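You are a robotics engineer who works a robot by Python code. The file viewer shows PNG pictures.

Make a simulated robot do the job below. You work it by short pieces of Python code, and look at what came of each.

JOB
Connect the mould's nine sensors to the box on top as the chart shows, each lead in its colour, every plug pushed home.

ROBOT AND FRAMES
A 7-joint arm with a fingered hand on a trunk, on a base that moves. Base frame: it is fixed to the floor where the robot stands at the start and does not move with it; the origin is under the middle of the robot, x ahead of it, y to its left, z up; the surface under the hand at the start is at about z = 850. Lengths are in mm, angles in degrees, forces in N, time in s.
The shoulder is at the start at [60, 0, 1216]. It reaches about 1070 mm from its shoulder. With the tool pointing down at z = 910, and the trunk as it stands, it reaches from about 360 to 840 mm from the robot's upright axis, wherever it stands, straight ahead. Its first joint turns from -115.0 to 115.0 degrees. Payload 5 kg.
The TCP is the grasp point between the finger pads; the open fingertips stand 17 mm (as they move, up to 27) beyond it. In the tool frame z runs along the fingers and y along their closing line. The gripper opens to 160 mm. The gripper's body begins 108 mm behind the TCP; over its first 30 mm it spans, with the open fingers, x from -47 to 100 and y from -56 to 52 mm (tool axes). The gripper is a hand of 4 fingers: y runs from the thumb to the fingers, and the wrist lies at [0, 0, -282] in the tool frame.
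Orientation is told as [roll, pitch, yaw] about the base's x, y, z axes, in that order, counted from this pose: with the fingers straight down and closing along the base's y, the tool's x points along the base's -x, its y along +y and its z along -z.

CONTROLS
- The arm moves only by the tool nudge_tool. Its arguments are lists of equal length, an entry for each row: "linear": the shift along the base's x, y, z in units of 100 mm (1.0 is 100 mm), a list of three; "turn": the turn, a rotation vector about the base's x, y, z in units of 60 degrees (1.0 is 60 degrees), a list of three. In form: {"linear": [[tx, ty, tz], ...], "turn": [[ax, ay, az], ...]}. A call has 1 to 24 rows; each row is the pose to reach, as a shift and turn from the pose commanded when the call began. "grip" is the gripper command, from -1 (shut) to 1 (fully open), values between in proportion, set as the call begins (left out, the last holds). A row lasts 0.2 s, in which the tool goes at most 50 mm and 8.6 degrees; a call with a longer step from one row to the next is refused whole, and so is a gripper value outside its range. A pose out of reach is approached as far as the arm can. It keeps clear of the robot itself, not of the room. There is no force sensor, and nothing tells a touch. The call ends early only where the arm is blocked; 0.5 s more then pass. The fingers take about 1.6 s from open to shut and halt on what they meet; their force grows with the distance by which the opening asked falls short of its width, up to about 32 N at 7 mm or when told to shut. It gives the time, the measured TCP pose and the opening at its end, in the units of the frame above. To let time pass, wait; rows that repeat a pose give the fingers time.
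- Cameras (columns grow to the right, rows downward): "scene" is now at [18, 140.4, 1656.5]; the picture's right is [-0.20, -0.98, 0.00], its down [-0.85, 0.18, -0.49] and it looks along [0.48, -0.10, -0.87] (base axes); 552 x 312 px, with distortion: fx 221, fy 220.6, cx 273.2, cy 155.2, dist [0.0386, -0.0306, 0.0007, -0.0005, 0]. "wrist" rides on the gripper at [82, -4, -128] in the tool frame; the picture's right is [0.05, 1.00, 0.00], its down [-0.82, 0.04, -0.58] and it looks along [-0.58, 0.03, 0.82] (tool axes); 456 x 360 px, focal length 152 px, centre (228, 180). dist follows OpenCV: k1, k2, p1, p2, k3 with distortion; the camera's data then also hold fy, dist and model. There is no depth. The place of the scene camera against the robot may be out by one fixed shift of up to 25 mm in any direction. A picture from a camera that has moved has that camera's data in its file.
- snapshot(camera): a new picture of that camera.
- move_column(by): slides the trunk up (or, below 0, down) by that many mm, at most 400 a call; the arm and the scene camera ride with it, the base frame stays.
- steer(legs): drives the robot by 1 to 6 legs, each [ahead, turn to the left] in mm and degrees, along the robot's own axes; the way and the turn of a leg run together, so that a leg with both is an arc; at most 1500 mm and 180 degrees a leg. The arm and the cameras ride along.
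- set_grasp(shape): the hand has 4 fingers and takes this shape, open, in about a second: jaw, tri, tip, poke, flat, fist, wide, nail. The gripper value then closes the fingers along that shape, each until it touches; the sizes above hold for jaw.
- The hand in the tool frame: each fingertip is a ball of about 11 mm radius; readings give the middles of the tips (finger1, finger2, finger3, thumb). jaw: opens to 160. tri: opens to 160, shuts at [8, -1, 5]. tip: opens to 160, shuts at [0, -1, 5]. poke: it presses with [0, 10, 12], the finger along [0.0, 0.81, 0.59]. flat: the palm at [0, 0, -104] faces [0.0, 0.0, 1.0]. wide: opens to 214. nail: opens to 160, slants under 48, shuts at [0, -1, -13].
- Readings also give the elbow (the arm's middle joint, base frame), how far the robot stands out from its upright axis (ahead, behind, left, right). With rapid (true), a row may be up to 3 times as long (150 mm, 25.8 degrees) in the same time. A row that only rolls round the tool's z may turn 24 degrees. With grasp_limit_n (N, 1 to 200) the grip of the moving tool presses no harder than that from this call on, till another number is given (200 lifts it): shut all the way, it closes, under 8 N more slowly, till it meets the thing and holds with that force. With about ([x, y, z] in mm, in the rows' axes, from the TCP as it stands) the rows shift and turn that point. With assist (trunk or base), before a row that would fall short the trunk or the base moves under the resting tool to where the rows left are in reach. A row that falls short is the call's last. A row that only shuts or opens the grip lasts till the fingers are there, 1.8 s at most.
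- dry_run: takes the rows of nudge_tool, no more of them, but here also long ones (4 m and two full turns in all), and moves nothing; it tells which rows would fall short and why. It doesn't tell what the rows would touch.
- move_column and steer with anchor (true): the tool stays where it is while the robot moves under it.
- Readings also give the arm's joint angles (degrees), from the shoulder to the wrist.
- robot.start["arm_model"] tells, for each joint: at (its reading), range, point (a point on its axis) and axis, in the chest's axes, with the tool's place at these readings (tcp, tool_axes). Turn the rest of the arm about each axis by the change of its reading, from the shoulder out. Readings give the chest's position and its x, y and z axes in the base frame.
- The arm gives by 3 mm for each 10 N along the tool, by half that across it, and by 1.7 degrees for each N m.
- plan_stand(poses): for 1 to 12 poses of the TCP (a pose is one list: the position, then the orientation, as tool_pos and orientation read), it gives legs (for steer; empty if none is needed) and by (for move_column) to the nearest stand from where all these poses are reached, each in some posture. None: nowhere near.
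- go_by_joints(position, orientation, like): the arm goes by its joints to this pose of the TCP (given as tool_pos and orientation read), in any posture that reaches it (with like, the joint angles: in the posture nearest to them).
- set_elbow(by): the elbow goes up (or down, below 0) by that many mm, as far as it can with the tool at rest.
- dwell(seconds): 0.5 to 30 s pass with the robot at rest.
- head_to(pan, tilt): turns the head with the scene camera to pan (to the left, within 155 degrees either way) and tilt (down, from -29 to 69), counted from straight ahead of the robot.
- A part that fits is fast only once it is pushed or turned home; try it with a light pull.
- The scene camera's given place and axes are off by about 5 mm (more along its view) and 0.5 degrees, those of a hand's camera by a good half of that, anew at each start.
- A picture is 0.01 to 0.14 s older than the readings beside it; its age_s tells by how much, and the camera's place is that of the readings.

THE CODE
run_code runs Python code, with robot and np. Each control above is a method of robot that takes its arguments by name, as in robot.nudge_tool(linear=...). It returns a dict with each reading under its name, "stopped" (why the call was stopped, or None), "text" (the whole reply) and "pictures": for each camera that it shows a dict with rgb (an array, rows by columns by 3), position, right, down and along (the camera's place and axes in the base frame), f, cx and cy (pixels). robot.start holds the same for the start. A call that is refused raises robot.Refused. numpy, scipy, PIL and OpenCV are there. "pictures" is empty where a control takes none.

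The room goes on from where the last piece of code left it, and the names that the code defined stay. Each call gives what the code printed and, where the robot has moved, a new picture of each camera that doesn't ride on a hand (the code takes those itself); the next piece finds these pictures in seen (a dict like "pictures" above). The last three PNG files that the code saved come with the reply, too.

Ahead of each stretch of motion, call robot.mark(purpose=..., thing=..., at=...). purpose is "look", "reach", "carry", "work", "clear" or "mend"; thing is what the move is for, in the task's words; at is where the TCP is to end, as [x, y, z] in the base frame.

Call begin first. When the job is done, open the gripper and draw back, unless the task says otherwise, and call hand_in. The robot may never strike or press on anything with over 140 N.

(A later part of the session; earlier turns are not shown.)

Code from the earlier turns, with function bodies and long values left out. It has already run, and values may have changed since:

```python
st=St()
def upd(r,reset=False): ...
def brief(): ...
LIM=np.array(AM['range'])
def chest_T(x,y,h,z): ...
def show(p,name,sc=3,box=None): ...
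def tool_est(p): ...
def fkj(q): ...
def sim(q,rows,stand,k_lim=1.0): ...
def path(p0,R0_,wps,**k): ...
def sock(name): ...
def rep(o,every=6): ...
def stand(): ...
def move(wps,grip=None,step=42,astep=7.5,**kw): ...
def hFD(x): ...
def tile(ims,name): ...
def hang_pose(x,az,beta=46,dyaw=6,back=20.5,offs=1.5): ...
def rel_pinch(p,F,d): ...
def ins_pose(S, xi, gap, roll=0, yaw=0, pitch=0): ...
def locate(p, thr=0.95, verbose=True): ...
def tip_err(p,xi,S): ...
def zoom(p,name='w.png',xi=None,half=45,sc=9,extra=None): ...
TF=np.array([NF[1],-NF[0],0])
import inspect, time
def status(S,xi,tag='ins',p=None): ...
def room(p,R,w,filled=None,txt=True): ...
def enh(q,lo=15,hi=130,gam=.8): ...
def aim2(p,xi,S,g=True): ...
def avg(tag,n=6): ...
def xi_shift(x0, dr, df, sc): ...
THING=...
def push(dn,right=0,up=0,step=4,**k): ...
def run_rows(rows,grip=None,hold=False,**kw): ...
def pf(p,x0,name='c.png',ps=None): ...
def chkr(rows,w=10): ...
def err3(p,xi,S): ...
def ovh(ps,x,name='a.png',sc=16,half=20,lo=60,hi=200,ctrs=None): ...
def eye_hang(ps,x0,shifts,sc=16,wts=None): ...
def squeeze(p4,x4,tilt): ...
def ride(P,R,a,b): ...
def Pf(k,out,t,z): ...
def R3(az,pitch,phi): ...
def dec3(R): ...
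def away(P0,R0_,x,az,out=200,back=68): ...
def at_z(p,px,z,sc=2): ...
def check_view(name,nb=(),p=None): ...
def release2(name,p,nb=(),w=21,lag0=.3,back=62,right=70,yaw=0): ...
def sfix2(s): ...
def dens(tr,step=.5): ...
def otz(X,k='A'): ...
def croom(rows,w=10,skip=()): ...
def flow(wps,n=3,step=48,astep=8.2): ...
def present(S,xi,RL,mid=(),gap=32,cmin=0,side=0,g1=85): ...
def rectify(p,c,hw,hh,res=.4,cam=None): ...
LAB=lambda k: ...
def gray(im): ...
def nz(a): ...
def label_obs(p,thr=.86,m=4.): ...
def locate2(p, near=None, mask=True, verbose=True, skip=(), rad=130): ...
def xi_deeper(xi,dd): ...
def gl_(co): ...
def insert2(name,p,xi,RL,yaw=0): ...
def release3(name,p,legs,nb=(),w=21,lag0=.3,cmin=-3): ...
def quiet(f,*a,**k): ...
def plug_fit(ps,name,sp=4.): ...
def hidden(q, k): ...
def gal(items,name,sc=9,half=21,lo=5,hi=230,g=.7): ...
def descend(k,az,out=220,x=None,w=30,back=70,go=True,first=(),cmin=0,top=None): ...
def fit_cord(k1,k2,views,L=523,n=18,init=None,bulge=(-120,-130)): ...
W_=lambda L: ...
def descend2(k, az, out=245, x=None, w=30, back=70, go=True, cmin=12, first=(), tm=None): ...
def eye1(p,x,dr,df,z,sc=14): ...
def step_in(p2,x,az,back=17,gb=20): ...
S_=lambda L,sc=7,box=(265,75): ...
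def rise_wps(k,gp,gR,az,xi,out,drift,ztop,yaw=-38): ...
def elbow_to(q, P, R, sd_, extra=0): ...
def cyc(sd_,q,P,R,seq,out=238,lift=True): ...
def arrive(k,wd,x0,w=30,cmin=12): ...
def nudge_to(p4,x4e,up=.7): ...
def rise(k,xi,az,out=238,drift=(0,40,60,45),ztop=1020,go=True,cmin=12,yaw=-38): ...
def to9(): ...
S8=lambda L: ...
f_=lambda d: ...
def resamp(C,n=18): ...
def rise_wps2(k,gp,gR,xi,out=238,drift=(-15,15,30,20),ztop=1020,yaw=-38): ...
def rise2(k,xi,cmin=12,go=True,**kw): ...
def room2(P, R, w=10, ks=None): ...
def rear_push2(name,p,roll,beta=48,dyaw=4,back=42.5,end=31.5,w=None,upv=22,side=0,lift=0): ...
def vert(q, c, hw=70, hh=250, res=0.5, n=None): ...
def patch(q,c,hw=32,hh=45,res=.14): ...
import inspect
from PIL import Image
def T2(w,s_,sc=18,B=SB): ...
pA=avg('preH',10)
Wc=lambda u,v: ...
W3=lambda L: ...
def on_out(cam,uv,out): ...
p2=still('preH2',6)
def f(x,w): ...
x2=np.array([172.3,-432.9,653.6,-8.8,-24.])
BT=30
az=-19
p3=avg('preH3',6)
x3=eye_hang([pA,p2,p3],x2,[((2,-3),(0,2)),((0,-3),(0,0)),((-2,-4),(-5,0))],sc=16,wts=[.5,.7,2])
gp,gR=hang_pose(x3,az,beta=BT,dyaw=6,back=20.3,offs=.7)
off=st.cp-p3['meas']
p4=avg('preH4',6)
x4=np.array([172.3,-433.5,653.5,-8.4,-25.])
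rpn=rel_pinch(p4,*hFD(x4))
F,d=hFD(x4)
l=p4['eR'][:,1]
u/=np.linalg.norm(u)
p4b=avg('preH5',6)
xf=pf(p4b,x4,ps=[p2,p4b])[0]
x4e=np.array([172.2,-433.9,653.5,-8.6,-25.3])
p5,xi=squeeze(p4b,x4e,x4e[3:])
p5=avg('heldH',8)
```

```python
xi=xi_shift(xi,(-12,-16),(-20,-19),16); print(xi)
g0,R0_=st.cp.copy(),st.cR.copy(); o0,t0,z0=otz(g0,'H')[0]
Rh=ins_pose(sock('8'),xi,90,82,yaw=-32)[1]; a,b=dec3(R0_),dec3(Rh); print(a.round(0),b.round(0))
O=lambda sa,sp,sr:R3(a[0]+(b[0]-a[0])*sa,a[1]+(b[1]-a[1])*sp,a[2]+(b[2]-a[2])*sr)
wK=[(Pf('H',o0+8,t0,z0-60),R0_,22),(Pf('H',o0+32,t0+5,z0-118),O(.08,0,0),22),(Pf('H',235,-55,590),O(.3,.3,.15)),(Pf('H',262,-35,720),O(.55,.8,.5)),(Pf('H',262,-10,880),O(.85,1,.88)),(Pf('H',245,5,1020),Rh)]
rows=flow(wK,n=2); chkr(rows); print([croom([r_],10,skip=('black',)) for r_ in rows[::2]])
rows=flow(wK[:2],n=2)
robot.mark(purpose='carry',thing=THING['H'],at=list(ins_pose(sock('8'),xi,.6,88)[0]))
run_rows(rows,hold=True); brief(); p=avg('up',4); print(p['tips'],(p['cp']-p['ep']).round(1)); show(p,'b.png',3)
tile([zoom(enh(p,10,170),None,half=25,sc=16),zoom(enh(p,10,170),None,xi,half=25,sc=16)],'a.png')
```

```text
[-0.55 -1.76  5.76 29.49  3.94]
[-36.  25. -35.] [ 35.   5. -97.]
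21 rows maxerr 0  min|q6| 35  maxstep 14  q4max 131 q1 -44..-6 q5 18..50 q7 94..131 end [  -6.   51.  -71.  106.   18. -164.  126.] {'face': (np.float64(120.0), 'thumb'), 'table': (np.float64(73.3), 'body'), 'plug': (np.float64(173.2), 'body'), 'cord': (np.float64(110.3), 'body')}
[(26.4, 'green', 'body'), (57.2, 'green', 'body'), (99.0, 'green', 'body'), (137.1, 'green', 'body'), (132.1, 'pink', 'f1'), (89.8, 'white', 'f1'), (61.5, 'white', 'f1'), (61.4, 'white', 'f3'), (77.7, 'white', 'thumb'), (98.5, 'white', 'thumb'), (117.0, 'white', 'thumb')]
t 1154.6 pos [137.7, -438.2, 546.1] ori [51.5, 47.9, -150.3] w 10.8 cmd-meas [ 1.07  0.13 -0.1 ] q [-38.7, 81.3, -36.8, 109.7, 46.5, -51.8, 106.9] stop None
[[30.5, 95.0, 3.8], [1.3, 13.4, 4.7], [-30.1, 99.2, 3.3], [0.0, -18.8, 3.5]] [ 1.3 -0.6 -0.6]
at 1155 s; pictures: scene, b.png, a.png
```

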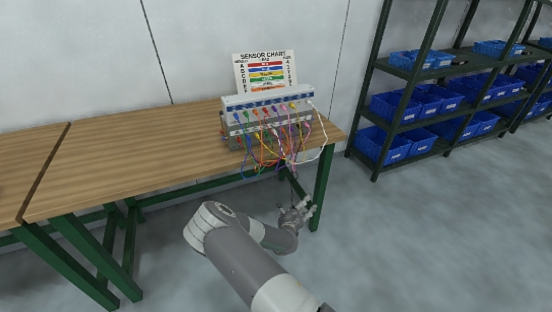

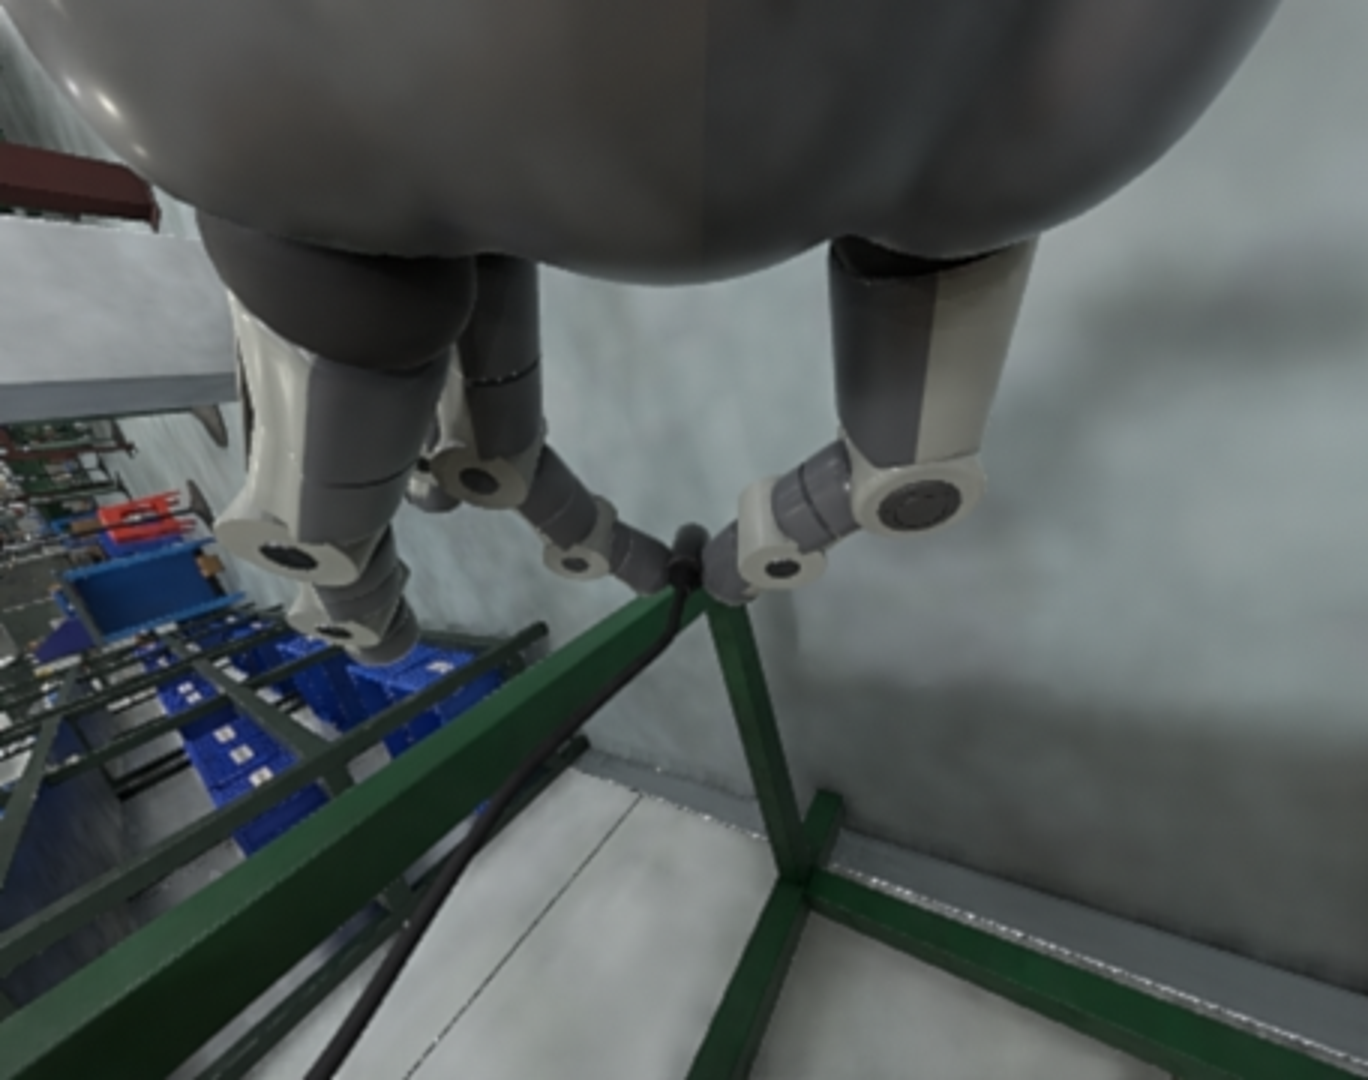

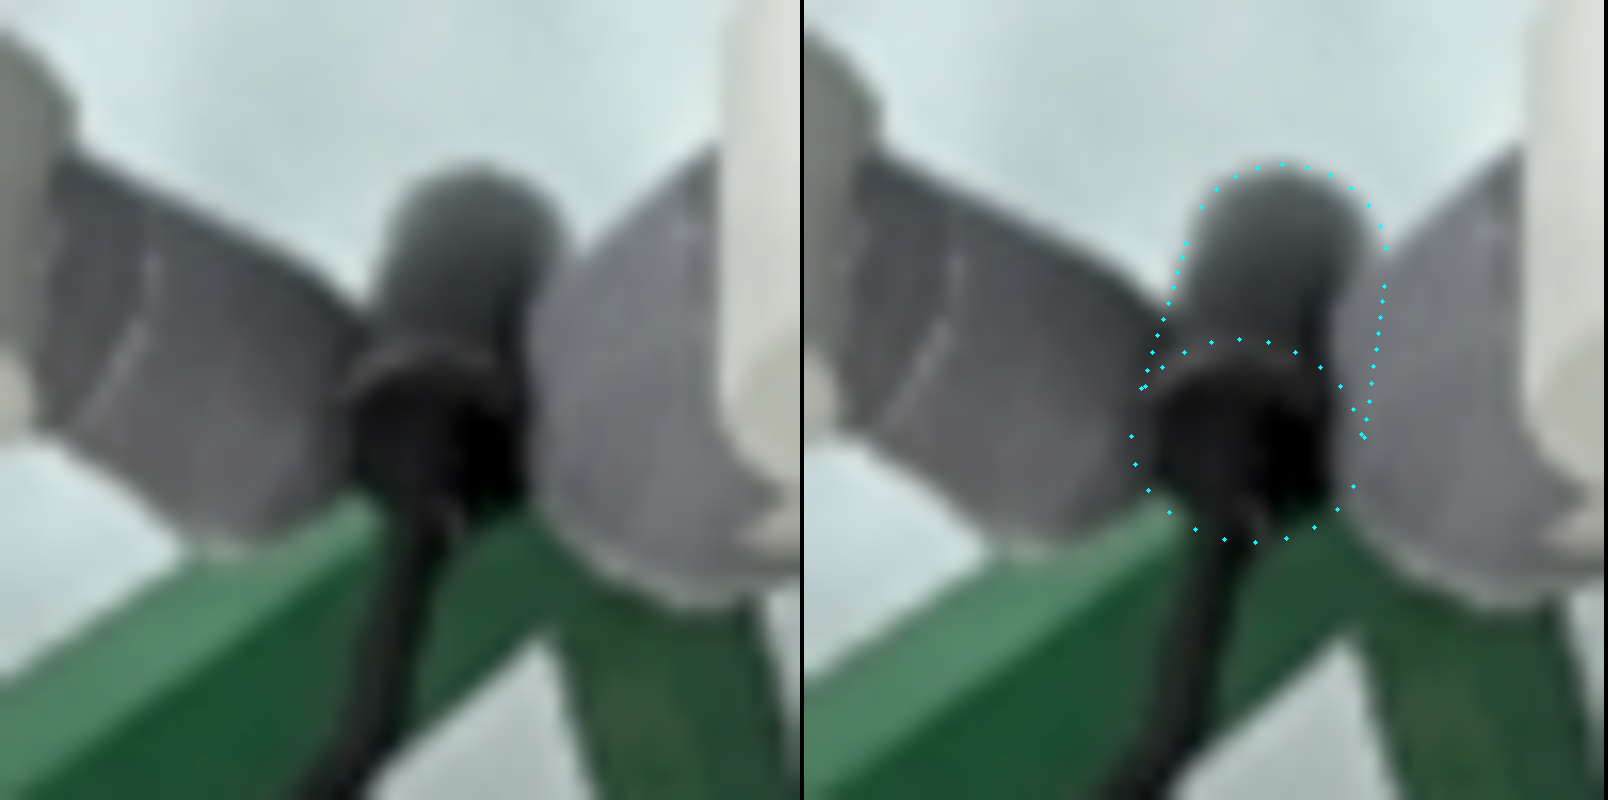

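```python
print(stand())
S=sock('8'); RL=88
a=dec3(st.cR)
for yaw,tt in ((-48,0),(-42,20)):
  for drive in (100,120):
    Rh=ins_pose(S,xi,90,82,yaw=yaw)[1]; b=dec3(Rh)
    wK=[(Pf('H',232,-58,590),O(.25,.3,.15)),(Pf('H',258,-38,720),O(.55,.8,.5)),(Pf('H',256,-15,880),O(.85,1,.88)),(Pf('H',238,tt,1022),Rh)]
    rows=flow(wK,n=2); o=sim(st.r['joint angles'],rows,stand()); print(yaw,drive,b.round(0),rep(o),croom(rows,10,skip=('black',)))
    s0=list(stand()); h=np.radians(s0[2]) if abs(s0[2])>.5 else s0[2]; dv=np.array([np.cos(h),np.sin(h),0])*drive; s1=list(s0); s1[0]+=dv[0]; s1[1]+=dv[1]
    P1=wK[-1][0]+dv; rr=path(P1,Rh,[(ins_pose(S,xi,85,RL,yaw=-12)[0],ins_pose(S,xi,85,RL,yaw=-12)[1],30),(*ins_pose(S,xi,28,RL),20),(*ins_pose(S,xi,-6,RL),20)])
    print('   ',otz(P1,'8'),rep(sim(o[-1][0],rr,s1)),[croom([r_],10,skip=('black',)) for r_ in rr[::2]])
```

```text
(-567.6, -298.6, np.float64(-3.2732662410976596), 955.3)
-48 100 [ 19.   5. -97.] maxerr 0  min|q6| 58  maxstep 13  q4max 134 q1 -39..-22 q5 36..50 q7 110..135 end [ -22.   66.  -90.  120.   36. -158.  135.] (59.9, 'white', 'f1')
    [[ 140.   18. 1022.]] maxerr 0  min|q6| 162  maxstep 12  q4max 114 q1 -17..21 q5 3..30 q7 126..146 end [  19.   68.  -43.   44.   18. -163.  146.] [(30.5, 'white', 'thumbK'), (17.5, 'white', 'thumbP'), (0.4, 'white', 'thumbP'), (0.3, 'white', 'thumbP'), (17.7, 'white', 'thumbK')]
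-48 120 [ 19.   5. -97.] maxerr 0  min|q6| 58  maxstep 13  q4max 134 q1 -39..-22 q5 36..50 q7 110..135 end [ -22.   66.  -90.  120.   36. -158.  135.] (59.9, 'white', 'f1')
    [[ 120.   21. 1022.]] maxerr 0  min|q6| 162  maxstep 11  q4max 115 q1 -17..22 q5 -1..30 q7 124..141 end [  20.   63.  -36.   51.    8. -163.  141.] [(18.6, 'white', 'thumbK'), (10.8, 'white', 'thumbP'), (0.4, 'white', 'thumbP'), (0.3, 'white', 'thumbP'), (17.7, 'white', 'thumbK')]
-42 100 [ 25.   5. -97.] maxerr 0  min|q6| 58  maxstep 13  q4max 132 q1 -39..-14 q5 31..51 q7 110..133 end [ -14.   60.  -82.  112.   31. -162.  133.] (58.9, 'white', 'f1')
    [[ 140.   38. 1022.]] maxerr 0  min|q6| 163  maxstep 12  q4max 107 q1 -9..21 q5 3..25 q7 126..146 end [  19.   68.  -43.   44.   18. -163.  146.] [(23.5, 'white', 'thumbK'), (14.2, 'white', 'thumbP'), (0.4, 'white', 'thumbP'), (0.3, 'white', 'thumbP'), (17.7, 'white', 'thumbK')]
-42 120 [ 25.   5. -97.] maxerr 0  min|q6| 58  maxstep 13  q4max 132 q1 -39..-14 q5 31..51 q7 110..133 end [ -14.   60.  -82.  112.   31. -162.  133.] (58.9, 'white', 'f1')
    [[ 120.   41. 1022.]] maxerr 0  min|q6| 163  maxstep 11  q4max 108 q1 -9..22 q5 -1..24 q7 124..141 end [  20.   63.  -36.   51.    8. -163.  141.] [(11.4, 'white', 'thumbK'), (8.0, 'white', 'thumbP'), (0.4, 'white', 'thumbP'), (0.3, 'white', 'thumbP'), (17.7, 'white', 'thumbK')]
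at 1155 s; pictures: none, as the robot has not moved
```

```python
def arc(s0,L,A,f=1):
    x,y,h,z=s0; L*=f; A*=f
    if abs(A)<1e-6: ch=L
    else: ch=2*L/np.radians(A)*np.sin(np.radians(A)/2)
    return (x+ch*np.cos(np.radians(h+A/2)),y+ch*np.sin(np.radians(h+A/2)),h+A,z)
Rh=ins_pose(S,xi,90,82,yaw=-46)[1]; b=dec3(Rh)
wK=[(Pf('H',232,-58,590),O(.25,.3,.15)),(Pf('H',258,-38,720),O(.55,.8,.5)),(Pf('H',256,-15,880),O(.85,1,.88)),(Pf('H',232,0,1022),Rh),(Pf('H',150,0,1026),Rh)]
rows=flow(wK,n=2); o=sim(st.r['joint angles'],rows,stand()); print(rep(o),croom(rows,10,skip=('black',))); qT=o[-1][0]; print('elbow',o[-1][2].round(0))
PT=wK[-1][0]
for legs in ([(70,0)],[(90,-30)],[(100,-50)],[(130,-70)],[(0,-45),(100,0)],[(0,-60),(130,0)],[(0,-60),(170,0)],[(0,-75),(200,0)],[(0,-50),(110,-30)]):
    s=stand(); q=qT; worst=0
    for L,A in legs:
        for f in np.linspace(.1,1,10):
            oo=sim(q,[(PT,Rh)],arc(s,L,A,f)); q=oo[0][0]; worst=max(worst,oo[0][1])
        s=arc(s,L,A)
    rr=path(PT,Rh,[(*ins_pose(S,xi,85,RL,yaw=-15),30),(*ins_pose(S,xi,28,RL),20),(*ins_pose(S,xi,-6,RL),20)]); oo=sim(q,rr,s)
    print(legs,np.round(s[:3]),'anch err %.0f'%worst,q.round(0),'| err %.0f'%max(e[1] for e in oo),'q6min %.0f'%min(e[0][5] for e in oo),oo[-1][0].round(0),'elbow',oo[-1][2].round(0))
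```

```text
maxerr 0  min|q6| 58  maxstep 13  q4max 133 q1 -39..-21 q5 37..50 q7 110..141 end [ -21.   80.  -96.  107.   42. -145.  141.] (52.8, 'white', 'thumbK')
elbow [-134. -221. 1026.]
Traceback (most recent call last):
  File "code456", line 14, in <module>
    oo=sim(q,[(PT,Rh)],arc(s,L,A,f)); q=oo[0][0]; worst=max(worst,oo[0][1])
  File "code31", line 16, in sim
    p,Rr,J,ps=fkj(q);e=np.r_[pl-p,200*Rot.from_matrix(Rl@Rr.T).as_rotvec()]
              ~~~^^^
  File "code31", line 8, in fkj
    ps.append(R@PT[i]+t);ax.append(R@AX[i]);Ri=rodr(AX[i],np.radians(q[i]-AT[i]));t=t+R@(PT[i]-Ri@PT[i]);R=R@Ri
              ~^~~~~~
ValueError: matmul: Input operand 1 does not have enough dimensions (has 0, gufunc core with signature (n?,k),(k,m?)->(n?,m?) requires 1)
at 1155 s; pictures: none, as the robot has not moved
```

```python
am=robot.start['arm_model']
PT=np.array(am['point'],float)
c,Rc=chest_T(*stand()); print('model check',(c+Rc@fkj(np.array(st.r['joint angles']))[0]-st.p).round(1))
Ptop=wK[-1][0]
for legs in ([(70,0)],[(90,-30)],[(100,-50)],[(130,-70)],[(0,-45),(100,0)],[(0,-60),(130,0)],[(0,-60),(170,0)],[(0,-75),(200,0)],[(0,-50),(110,-30)]):
    s=stand(); q=qT; worst=0
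    for L,A in legs:
        for f in np.linspace(.1,1,10):
            oo=sim(q,[(Ptop,Rh)],arc(s,L,A,f)); q=oo[0][0]; worst=max(worst,oo[0][1])
        s=arc(s,L,A)
    rr=path(Ptop,Rh,[(*ins_pose(S,xi,85,RL,yaw=-15),30),(*ins_pose(S,xi,28,RL),20),(*ins_pose(S,xi,-6,RL),20)]); oo=sim(q,rr,s)
    print(legs,np.round(s[:3]),'anch err %.0f'%worst,q.round(0),'| err %.0f'%max(e[1] for e in oo),'q6min %.0f'%min(e[0][5] for e in oo),oo[-1][0].round(0),'elbow',oo[-1][2].round(0))
```

```text
model check [ 0.3 -1.   1.2]
[(70, 0)] [-498. -303.   -3.] anch err 0 [ -23.   68.  -91.  118.   39. -158.  139.] | err 0 q6min -164 [  21.   80.  -68.   25.   40. -153.  150.] elbow [-103. -496. 1009.]
[(90, -30)] [-483. -326.  -33.] anch err 0 [ -62.   71.  -95.  124.   40. -157.  140.] | err 0 q6min -164 [ -20.   69.  -54.   48.   28. -163.  147.] elbow [ -80. -476. 1070.]
[(100, -50)] [-482. -344.  -53.] anch err 0 [ -87.   77.  -98.  126.   42. -152.  142.] | err 0 q6min -164 [ -45.   71.  -60.   51.   34. -162.  148.] elbow [ -83. -478. 1065.]
[(130, -70)] [-472. -374.  -73.] anch err 0 [-112.   85. -102.  128.   45. -147.  147.] | err 0 q6min -164 [ -71.   71.  -64.   55.   37. -162.  148.] elbow [ -85. -480. 1066.]
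[(0, -45), (100, 0)] [-501. -373.  -48.] anch err 0 [ -85.   82. -101.  126.   42. -146.  144.] | err 0 q6min -164 [ -44.   74.  -68.   50.   42. -161.  150.] elbow [ -89. -482. 1048.]
[(0, -60), (130, 0)] [-509. -415.  -63.] anch err 0 [-105.   91. -105.  126.   41. -136.  145.] | err 0 q6min -163 [ -65.   79.  -80.   52.   52. -156.  151.] elbow [-100. -492. 1021.]
[(0, -60), (170, 0)] [-491. -450.  -63.] anch err 0 [-111.   95. -108.  131.   41. -134.  148.] | err 0 q6min -163 [ -72.   73.  -73.   63.   46. -161.  150.] elbow [ -89. -483. 1056.]
[(0, -75), (200, 0)] [-527. -494.  -78.] anch err 1 [-112.  126. -133.  124.   51. -114.  172.] | err 0 q6min -161 [ -86.   94. -110.   51.   72. -137.  152.] elbow [-126. -539.  945.]
[(0, -50), (110, -30)] [-527. -400.  -83.] anch err 0 [-112.  115. -122.  119.   58. -127.  167.] | err 15 q6min -164 [ -71.   94. -130.   29.   86. -126.  145.] elbow [-147. -569.  953.]
at 1155 s; pictures: none, as the robot has not moved
```

```python
def elbow_up(q,P,R,s,by):
    c,Rc=chest_T(*s); q=np.array(q,float); z=lambda q:(c+Rc@fkj(q)[3][3])[2]; z0=z(q)
    for i in range(200):
        J=fkj(q)[2]; n=np.linalg.svd(J)[2][-1]; g=z(q+n)-z(q-n)
        if abs(g)<.25 or (z(q)-z0)>=by: break
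        q2=sim(q+np.sign(g)*n*2,[(P,R)],s)[0][0]
        if np.min(np.minimum(q2-LIM[:,0],LIM[:,1]-q2))<2: break
        q=q2
    return q,c+Rc@fkj(q)[3][3]
print('elbow now',st.r['elbow'])
for at in (0,1,2,3,4):
  for by in (150,400):
    r1=flow(wK[:at+1],n=2); o1=sim(st.r['joint angles'],r1,stand()); q,e=elbow_up(o1[-1][0],*wK[at][:2],stand(),by)
    if at<4: o2=sim(q,path(wK[at][0],wK[at][1],[(w[0],w[1],40) for w in wK[at+1:]]),stand()); q2=o2[-1][0]; m6=min(e_[0][5] for e_ in o2)
    else: q2=q; m6=q[5]
    out=[]
    for L in (80,110):
        qq=q2
        for f in np.linspace(.1,1,8): qq=sim(qq,[(Ptop,Rh)],arc(stand(),L,0,f))[0][0]
        oo=sim(qq,rr,arc(stand(),L,0)); out.append((L,int(max(e_[1] for e_ in oo)),int(min(e_[0][5] for e_ in oo)),oo[-1][0].round(0).astype(int).tolist()))
    print(at,by,o1[-1][2].round(0),'->',e.round(0),q.round(0),int(m6),out)
```

```text
elbow now [-177.4, -96.9, 982.0]
0 150 [-172. -106.  960.] -> [-147. -383. 1075.] [  9.  66.  -1. 124.  33. -97.  77.] -113 [(80, 0, -140, [29, 68, -12, 33, -30, -136, 125]), (110, 0, -143, [29, 61, -13, 48, -30, -140, 121])]
0 400 [-172. -106.  960.] -> [-147. -383. 1075.] [  9.  66.  -1. 124.  33. -97.  77.] -113 [(80, 0, -140, [29, 68, -12, 33, -30, -136, 125]), (110, 0, -143, [29, 61, -13, 48, -30, -140, 121])]
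1 150 [-154. -140.  957.] -> [-150. -297. 1107.] [  -8.   62.  -34.  133.   27. -121.   91.] -131 [(80, 0, -150, [25, 70, -28, 33, -10, -144, 132]), (110, 0, -153, [24, 63, -26, 48, -12, -150, 129])]
1 400 [-154. -140.  957.] -> [-217. -462. 1159.] [  25.   53.   -3.  133.    4. -105.   56.] -104 [(80, 0, -131, [33, 68, 2, 33, -47, -129, 121]), (110, 0, -134, [34, 61, 0, 48, -46, -132, 115])]
2 150 [-142. -217. 1056.] -> [-211. -319. 1206.] [  -6.   46.  -51.  129.   -2. -123.   78.] -121 [(80, 0, -145, [27, 69, -21, 33, -19, -140, 129]), (110, 0, -149, [26, 62, -20, 48, -20, -145, 125])]
2 400 [-142. -217. 1056.] -> [-320. -448. 1263.] [ 34.  32.  -6. 129. -31. -93.  46.] -90 [(80, 0, -125, [37, 69, 13, 33, -60, -125, 118]), (110, 0, -126, [39, 61, 11, 48, -59, -125, 111])]
3 150 [-162. -235. 1119.] -> [-279. -313. 1269.] [  -9.   33.  -61.  118.  -24. -113.   80.] -110 [(80, 0, -143, [28, 69, -17, 33, -25, -138, 127]), (110, 0, -146, [27, 61, -17, 48, -25, -143, 123])]
3 400 [-162. -235. 1119.] -> [-369. -396. 1306.] [ 27.  20. -16. 118. -47. -88.  61.] -85 [(80, 0, -127, [36, 68, 9, 33, -56, -126, 119]), (110, 0, -129, [37, 61, 7, 48, -55, -127, 112])]
4 150 [-134. -221. 1026.] -> [-194. -253. 1179.] [ -19.   53.  -75.  107.   -0. -122.  101.] -121 [(80, 0, -152, [25, 70, -31, 33, -7, -145, 134]), (110, 0, -155, [23, 63, -28, 48, -9, -151, 131])]
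4 400 [-134. -221. 1026.] -> [-334. -406. 1287.] [ 26.  26. -10. 107. -47. -79.  61.] -79 [(80, 0, -126, [36, 68, 11, 33, -59, -125, 118]), (110, 0, -127, [38, 61, 10, 48, -58, -126, 112])]
at 1155 s; pictures: none, as the robot has not moved
```

```python
rows=flow(wK[:2],n=2,step=42); print(chkr(rows),croom(rows,10,skip=('black',)))
run_rows(rows,hold=True); brief()
r=robot.set_elbow(by=185); upd(r); brief(); print(st.r['elbow'])
p=avg('up',4); print(p['tips'],(p['cp']-p['ep']).round(1)); show(p,'b.png',3)
```

```text
8 rows maxerr 0  min|q6| 57  maxstep 12  q4max 133 q1 -39..-33 q5 43..50 q7 109..127 end [ -33.   86.  -56.  133.   50. -124.  127.] {'face': (np.float64(163.8), 'thumb'), 'table': (np.float64(141.9), 'f1'), 'plug': (np.float64(220.4), 'f1'), 'cord': (np.float64(160.7), 'f1')}
True (60.6, 'white', 'f1')
t 1156.9 pos [52.5, -485.3, 719.7] ori [80.0, 23.3, -95.7] w 10.7 cmd-meas [ 2.44 -1.13  0.3 ] q [-32.6, 86.5, -55.4, 133.0, 50.3, -124.5, 127.3] stop None
t 1159.3 pos [52.6, -485.7, 719.9] ori [80.2, 23.4, -95.8] w 10.7 cmd-meas [ 2.34 -0.73  0.1 ] q [6.1, 55.9, -21.1, 133.1, 16.6, -114.9, 75.5] stop None
[-172.0, -369.0, 1142.2]
[[30.5, 95.0, 3.8], [1.3, 13.4, 4.7], [-30.1, 99.2, 3.3], [0.0, -18.8, 3.5]] [ 2.  -1.   0.8]
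at 1159 s; pictures: scene, b.png
```

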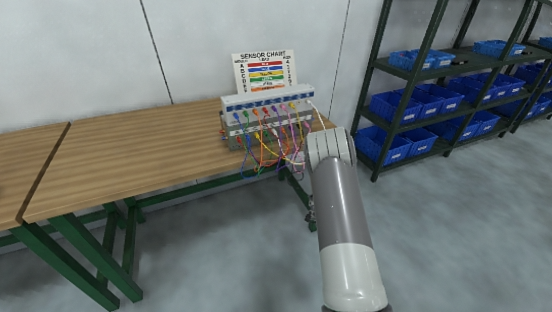

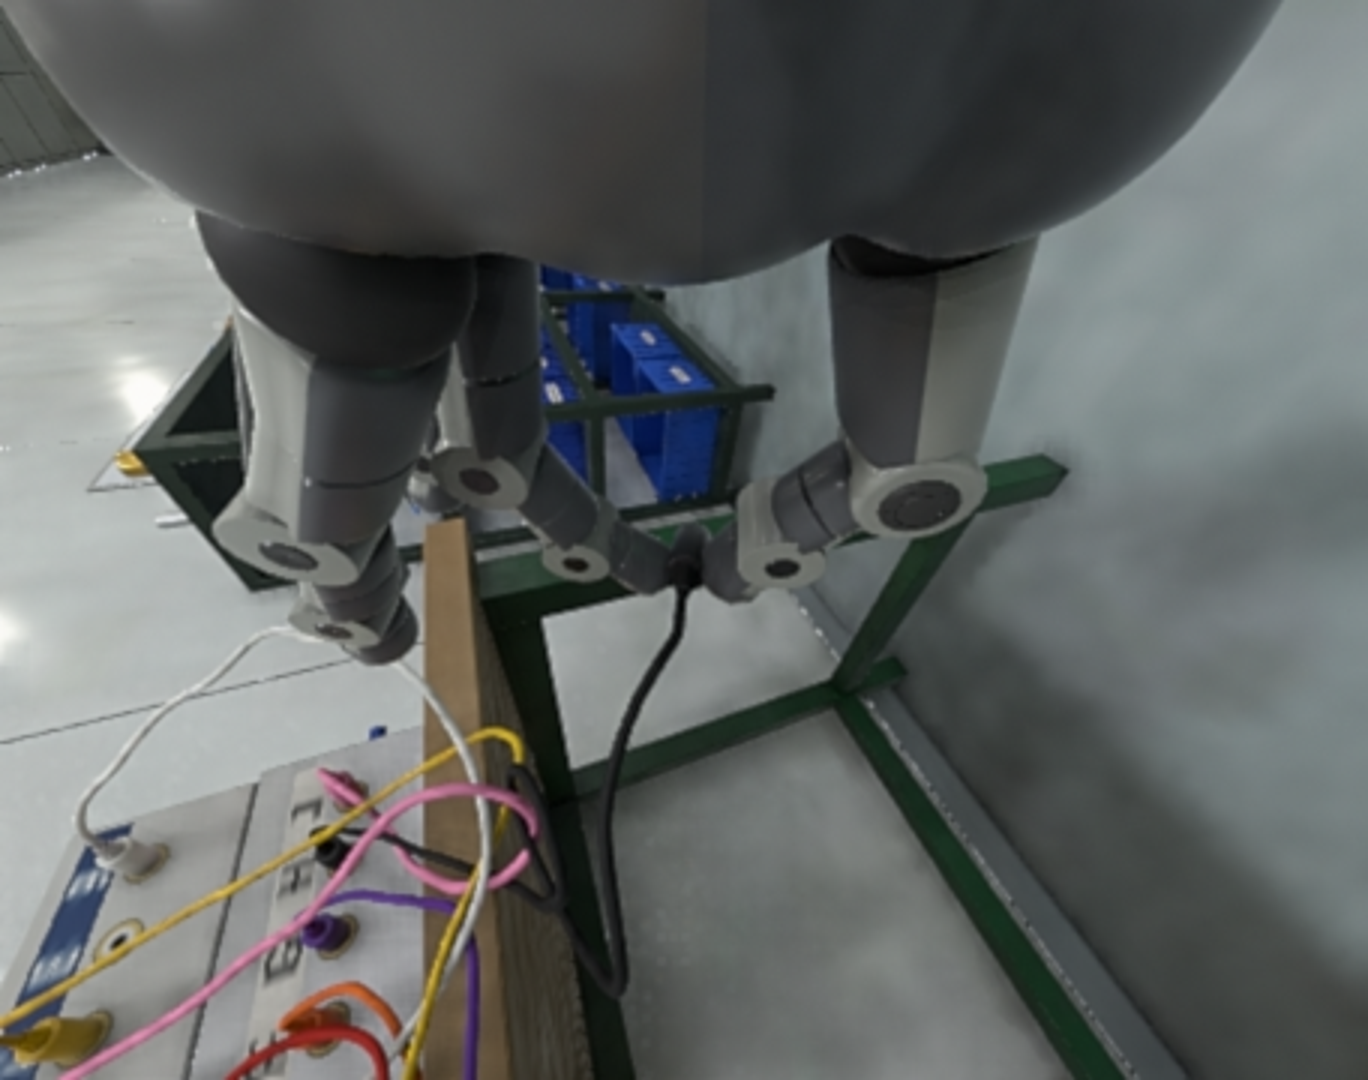

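```python
Rh=ins_pose(S,xi,90,84,yaw=-34)[1]; b=dec3(Rh); a=dec3(st.cR)
wT=[(Pf('H',256,-20,880),O(.6,1,.8)),(Pf('H',232,-12,1028),Rh)]
rows=flow(wT,n=2,step=42); o=sim(st.r['joint angles'],rows,stand()); print(chkr(rows),croom(rows,10,skip=('black',)))
for L in (90,110):
    s1=arc(stand(),L,0); P1=wT[-1][0]+np.r_[np.array(s1[:2])-stand()[:2],0]
    rr=path(P1,Rh,[(*ins_pose(S,xi,75,RL,yaw=-8),30),(*ins_pose(S,xi,28,RL),20),(*ins_pose(S,xi,-6,RL),20)]); print(L,otz(P1,'8'),croom([(P1,Rh)]),rep(sim(o[-1][0],rr,s1)))
run_rows(rows,hold=True); brief()
p=avg('up',4); print(p['tips'],(p['cp']-p['ep']).round(1)); show(p,'b.png',3)
```

```text
9 rows maxerr 0  min|q6| 116  maxstep 6  q4max 133 q1 2..6 q5 -25..13 q7 74..88 end [   2.   34.  -50.  109.  -25. -125.   88.] {'face': (np.float64(211.0), 'f3'), 'table': (np.float64(145.5), 'f1'), 'plug': (np.float64(189.3), 'f2'), 'cord': (np.float64(146.2), 'thumb')}
True (61.1, 'white', 'f3')
90 [[ 143.    4. 1028.]] (43.1, 'white', 'thumbK') maxerr 0  min|q6| 130  maxstep 10  q4max 102 q1 9..28 q5 -26..-25 q7 93..125 end [  28.   65.  -16.   39.  -25. -140.  125.]
110 [[ 124.    7. 1028.]] (27.1, 'white', 'thumbP') maxerr 0  min|q6| 131  maxstep 8  q4max 103 q1 9..29 q5 -26..-25 q7 93..123 end [  28.   61.  -16.   48.  -26. -142.  123.]
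t 1161.5 pos [84.1, -508.0, 1026.7] ori [86.8, -6.2, -56.2] w 11.2 cmd-meas [-0.24 -1.14  1.3 ] q [2.6, 34.3, -49.9, 109.1, -25.5, -124.7, 88.2] stop None
[[30.5, 95.0, 3.8], [1.3, 13.4, 4.7], [-30.1, 99.2, 3.3], [-0.2, -17.0, 2.7]] [ 0.3 -0.9  0.9]
at 1162 s; pictures: scene, b.png
```

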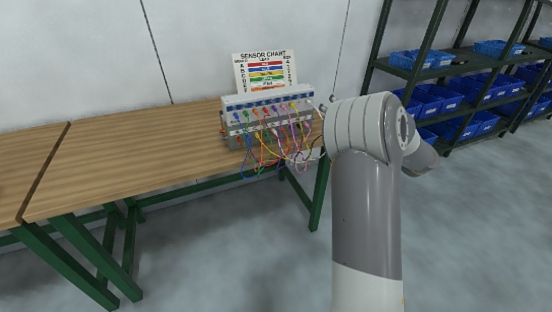

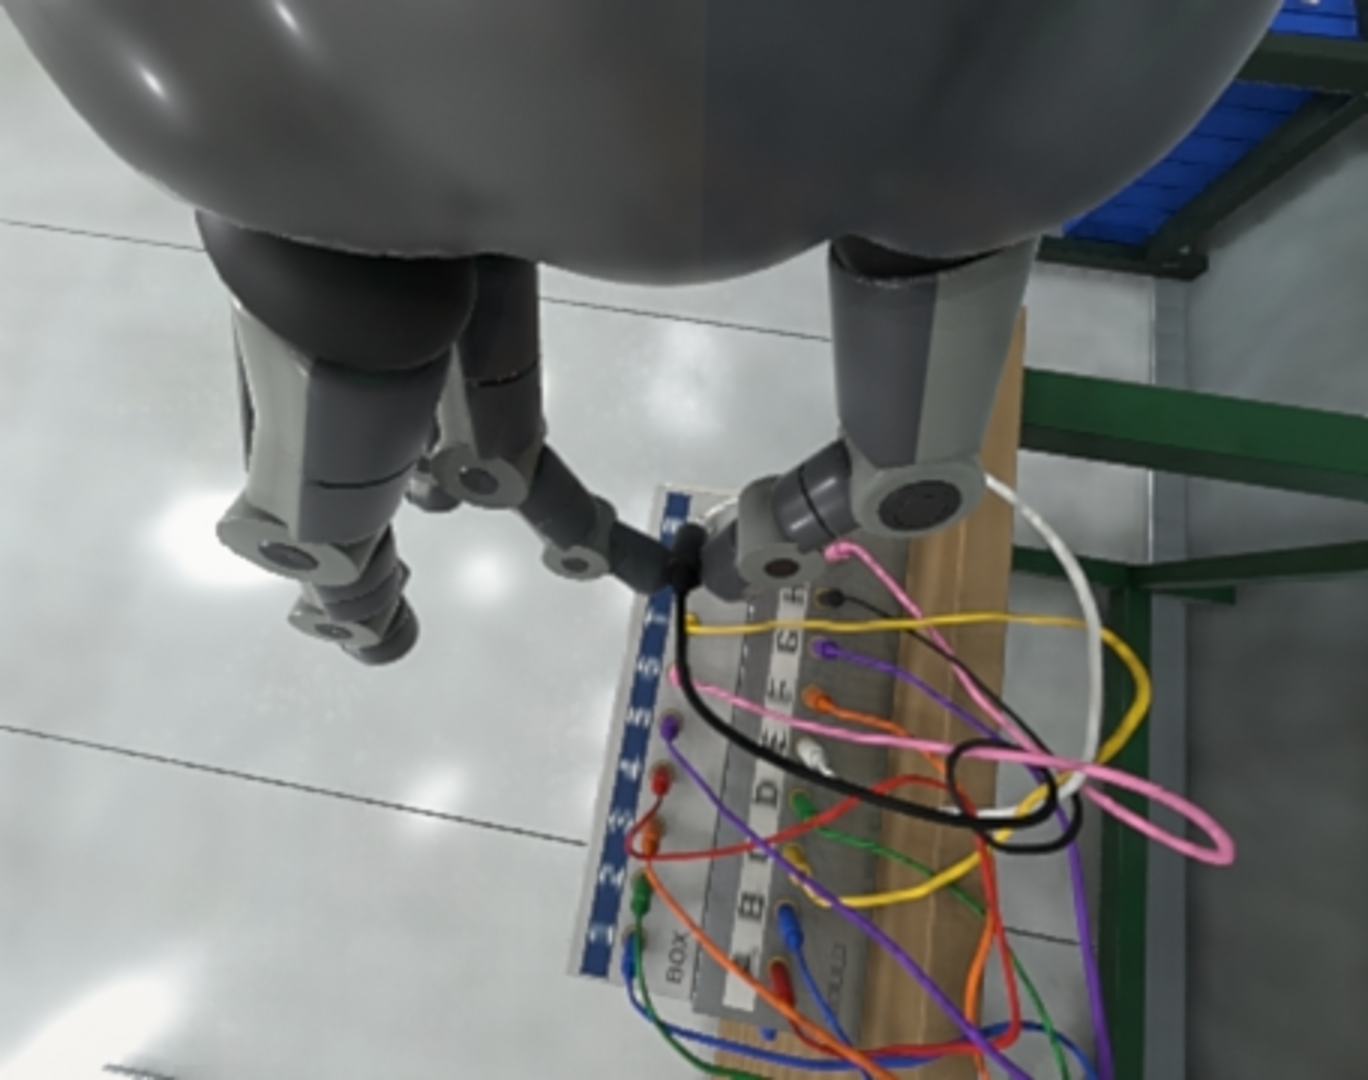

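```python
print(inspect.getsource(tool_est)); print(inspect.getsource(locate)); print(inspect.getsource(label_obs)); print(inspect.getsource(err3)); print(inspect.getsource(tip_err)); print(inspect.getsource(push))
locate2(p,'8'); print(tip_err(p,xi,S))
r=robot.steer(legs=[[105,0]]); upd(r,True); brief(); print(stand(),otz(st.p,'8'))
time.sleep(.3); p=avg('pre8',6); locate2(p,'8'); print(tip_err(p,xi,S)); show(p,'b.png',3)
tile([zoom(enh(p,5,150),None,half=25,sc=16),zoom(enh(p,5,150),None,xi,half=25,sc=16)],'a.png')
```

```text
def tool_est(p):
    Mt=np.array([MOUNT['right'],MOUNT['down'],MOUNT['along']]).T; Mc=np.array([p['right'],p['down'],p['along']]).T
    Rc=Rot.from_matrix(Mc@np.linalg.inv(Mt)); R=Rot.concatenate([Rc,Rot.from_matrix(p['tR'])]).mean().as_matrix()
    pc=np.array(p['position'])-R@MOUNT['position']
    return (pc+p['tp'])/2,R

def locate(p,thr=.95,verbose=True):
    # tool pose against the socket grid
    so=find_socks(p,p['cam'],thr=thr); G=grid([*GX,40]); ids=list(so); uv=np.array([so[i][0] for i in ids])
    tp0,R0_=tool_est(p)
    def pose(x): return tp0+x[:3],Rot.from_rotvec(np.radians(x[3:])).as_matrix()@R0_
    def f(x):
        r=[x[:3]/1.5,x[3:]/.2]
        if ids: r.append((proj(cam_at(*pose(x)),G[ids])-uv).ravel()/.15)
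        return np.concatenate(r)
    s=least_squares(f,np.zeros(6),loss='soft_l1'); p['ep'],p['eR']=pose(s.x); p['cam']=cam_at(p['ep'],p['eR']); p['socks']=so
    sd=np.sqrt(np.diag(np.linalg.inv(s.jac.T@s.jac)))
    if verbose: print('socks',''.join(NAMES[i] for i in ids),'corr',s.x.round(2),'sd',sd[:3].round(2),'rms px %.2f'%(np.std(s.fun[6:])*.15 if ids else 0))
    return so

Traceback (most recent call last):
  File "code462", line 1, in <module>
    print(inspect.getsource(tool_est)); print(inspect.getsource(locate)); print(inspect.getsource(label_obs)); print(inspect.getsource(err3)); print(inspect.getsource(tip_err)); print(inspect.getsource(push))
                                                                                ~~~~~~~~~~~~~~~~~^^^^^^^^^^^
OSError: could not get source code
at 1162 s; pictures: none, as the robot has not moved
```

```python
locate2(p,'8'); print(tip_err(p,xi,S))
r=robot.steer(legs=[[105,0]]); upd(r,True); brief(); print(stand(),otz(st.p,'8'))
time.sleep(.3); p=avg('pre8',6); locate2(p,'8'); print(tip_err(p,xi,S)); show(p,'b.png',3)
tile([zoom(enh(p,5,150),None,half=25,sc=16),zoom(enh(p,5,150),None,xi,half=25,sc=16)],'a.png')
```

```text
marks  corr [0. 0. 0.] sd [0.8 0.8 0.8]
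{'gap': np.float64(210.2), 'tip_right': np.float64(3.14), 'tip_up': np.float64(0.7), 'yaw': np.float64(-34.1), 'pitch': np.float64(-0.1)}
t 1163.1 pos [186.3, -517.3, 1029.1] ori [86.9, -6.3, -56.4] w 11.3 cmd-meas [0. 0. 0.] q [2.8, 34.3, -49.8, 109.2, -25.4, -124.8, 88.1] stop None
(-464.2, -304.0, np.float64(-3.3708344127308734), 953.3) [[ 131.    8. 1029.]]
marks L4(-0.2,-0.1) L5(0.1,-0.0) L6(-0.0,-0.1) L7(-0.1,-0.1) LH(-0.1,0.3) corr [-0.08 -1.87 -0.03] sd [0.63 0.51 0.41]
{'gap': np.float64(109.9), 'tip_right': np.float64(25.29), 'tip_up': np.float64(1.97), 'yaw': np.float64(-34.3), 'pitch': np.float64(-0.0)}
at 1164 s; pictures: scene, b.png, a.png
```

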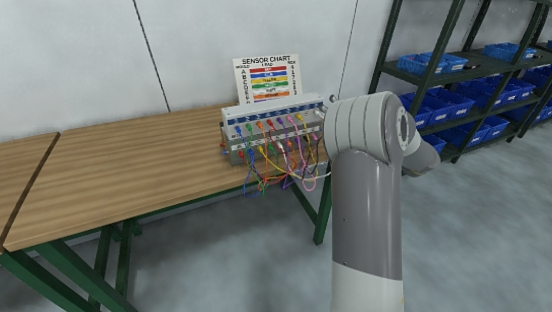

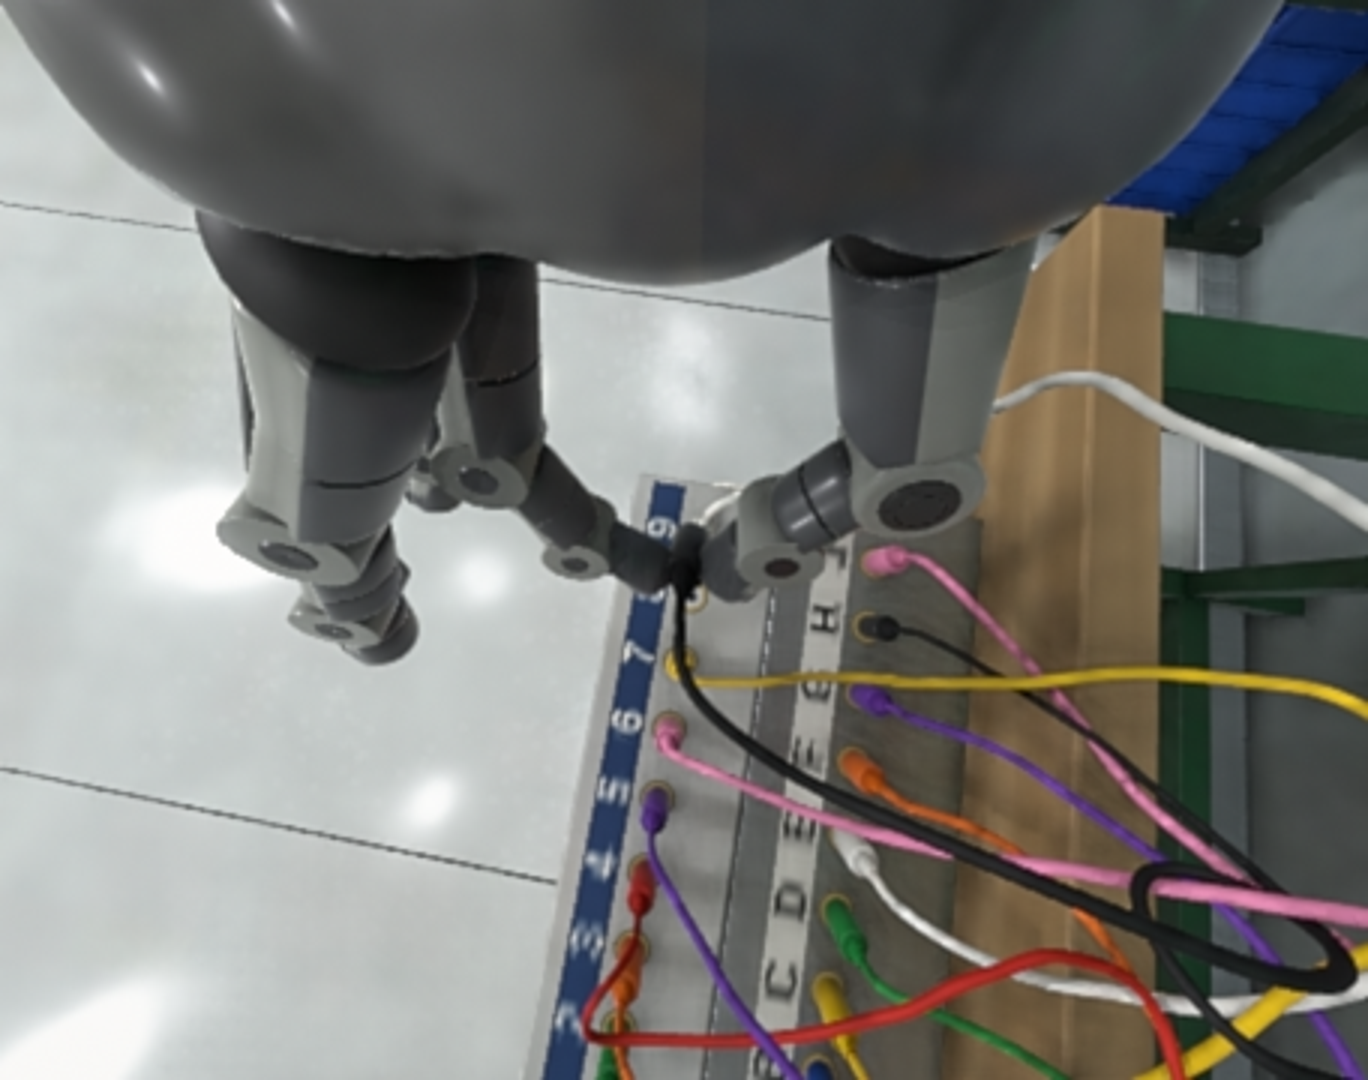

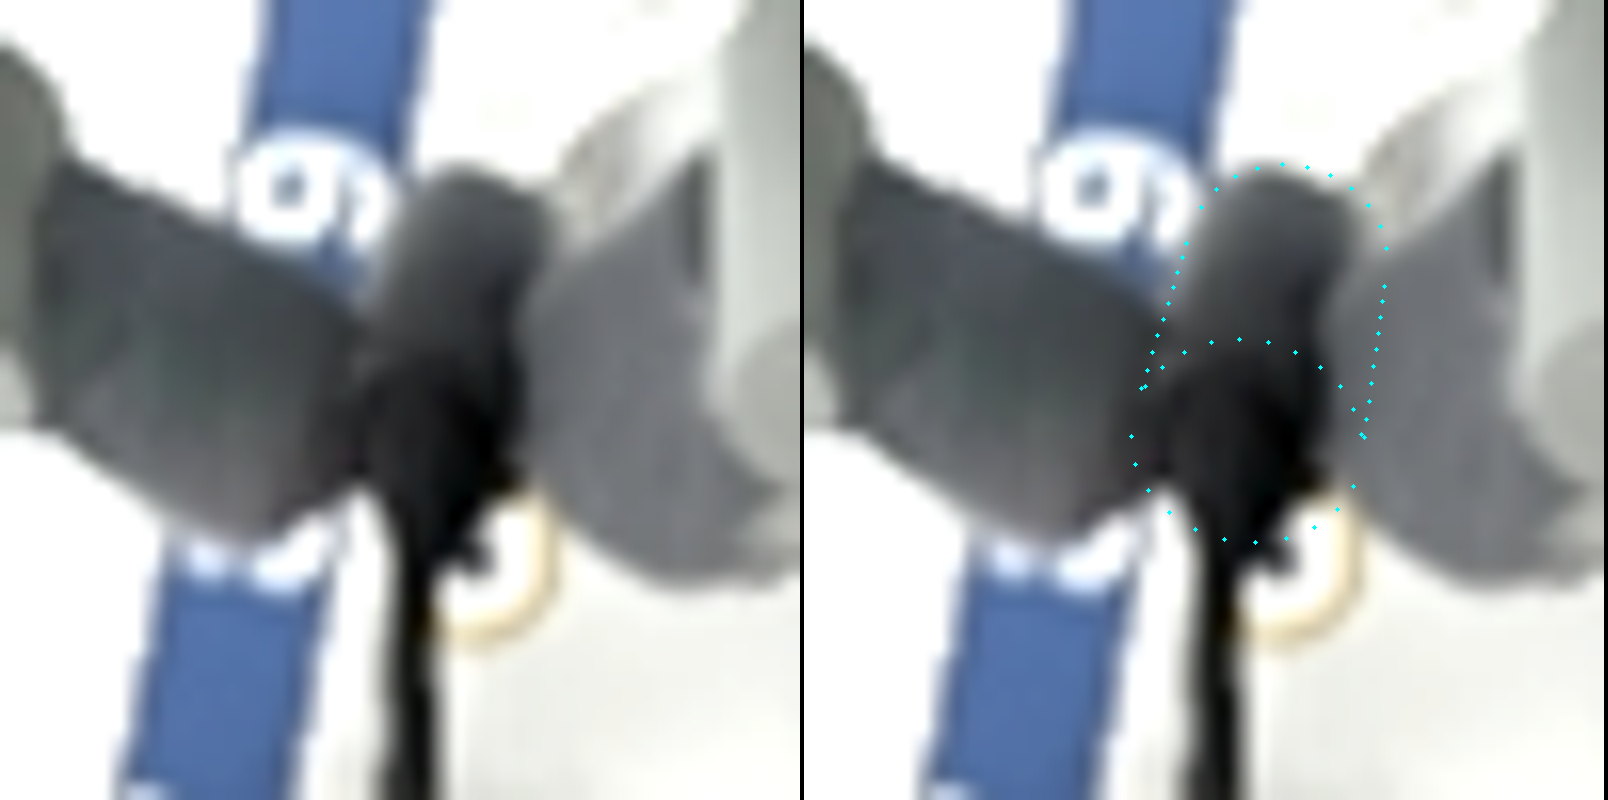

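```python
off=p['cp']-p['ep']
wps=[(ins_pose(S,xi,70,RL,yaw=-8)[0]+off-6*TF,ins_pose(S,xi,70,RL,yaw=-8)[1],26),(ins_pose(S,xi,26,RL)[0]+off,ins_pose(S,xi,26,RL)[1],16)]
rows=flow(wps,n=3); ok=chkr(rows); print(croom(rows,10,skip=('black',)),room(*ins_pose(S,xi,-3,RL),10),room2(*ins_pose(S,xi,-3,RL),10,['7','9']))
robot.mark(purpose='carry',thing=THING['8'],at=list(ins_pose(S,xi,.6,RL)[0]))
if ok:
    run_rows(rows,hold=True); brief(); p=status(S,xi,p=avg('ins',5)); Image.fromarray(aim2(p,xi,S)).save('a.png'); show(p,'b.png',3)
```

```text
9 rows maxerr 0  min|q6| 127  maxstep 8  q4max 107 q1 5..28 q5 -26..-25 q7 90..121 end [  28.   57.  -16.   55.  -26. -145.  121.] {'face': (np.float64(35.8), 'thumb'), 'table': (np.float64(106.9), 'thumbP'), 'plug': (np.float64(20.1), 'thumbK'), 'cord': (np.float64(-7.0), 'thumbP')}
(-5.6, 'white', 'thumbP') face 7.3 thumb; table 106.2 thumbP; plug 12.3 thumbK; cord 14.6 thumbP; {'7': (24.3, 'f2'), '9': (12.3, 'thumbK')}
t 1165.7 pos [265.6, -501.8, 1025.7] ori [90.1, -4.1, -22.8] w 11.3 cmd-meas [ 1.99 -1.25  1.11] q [28.8, 57.0, -14.7, 55.7, -28.2, -144.0, 119.9] stop None
marks L5(-0.2,-0.2) L6(-0.1,-0.1) L8(0.0,0.1) L9(0.3,-0.0) LE(0.5,0.0) LF(-0.0,0.1) LG(-0.2,0.1) corr [ 0.57 -2.7  -0.09] sd [0.47 0.42 0.26]
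{'gap': 27.3, 'tip_right': 0.41, 'tip_up': -0.08, 'yaw': -0.4, 'pitch': -0.2} lag n,t,z [ 1.9 -0.9  0.7] w 11.3 [0.0, 13.0, 6.3] [-0.2, -17.0, 2.7] dR [ 0.08  0.22 -0.4 ]
at 1166 s; pictures: scene, a.png, b.png
```

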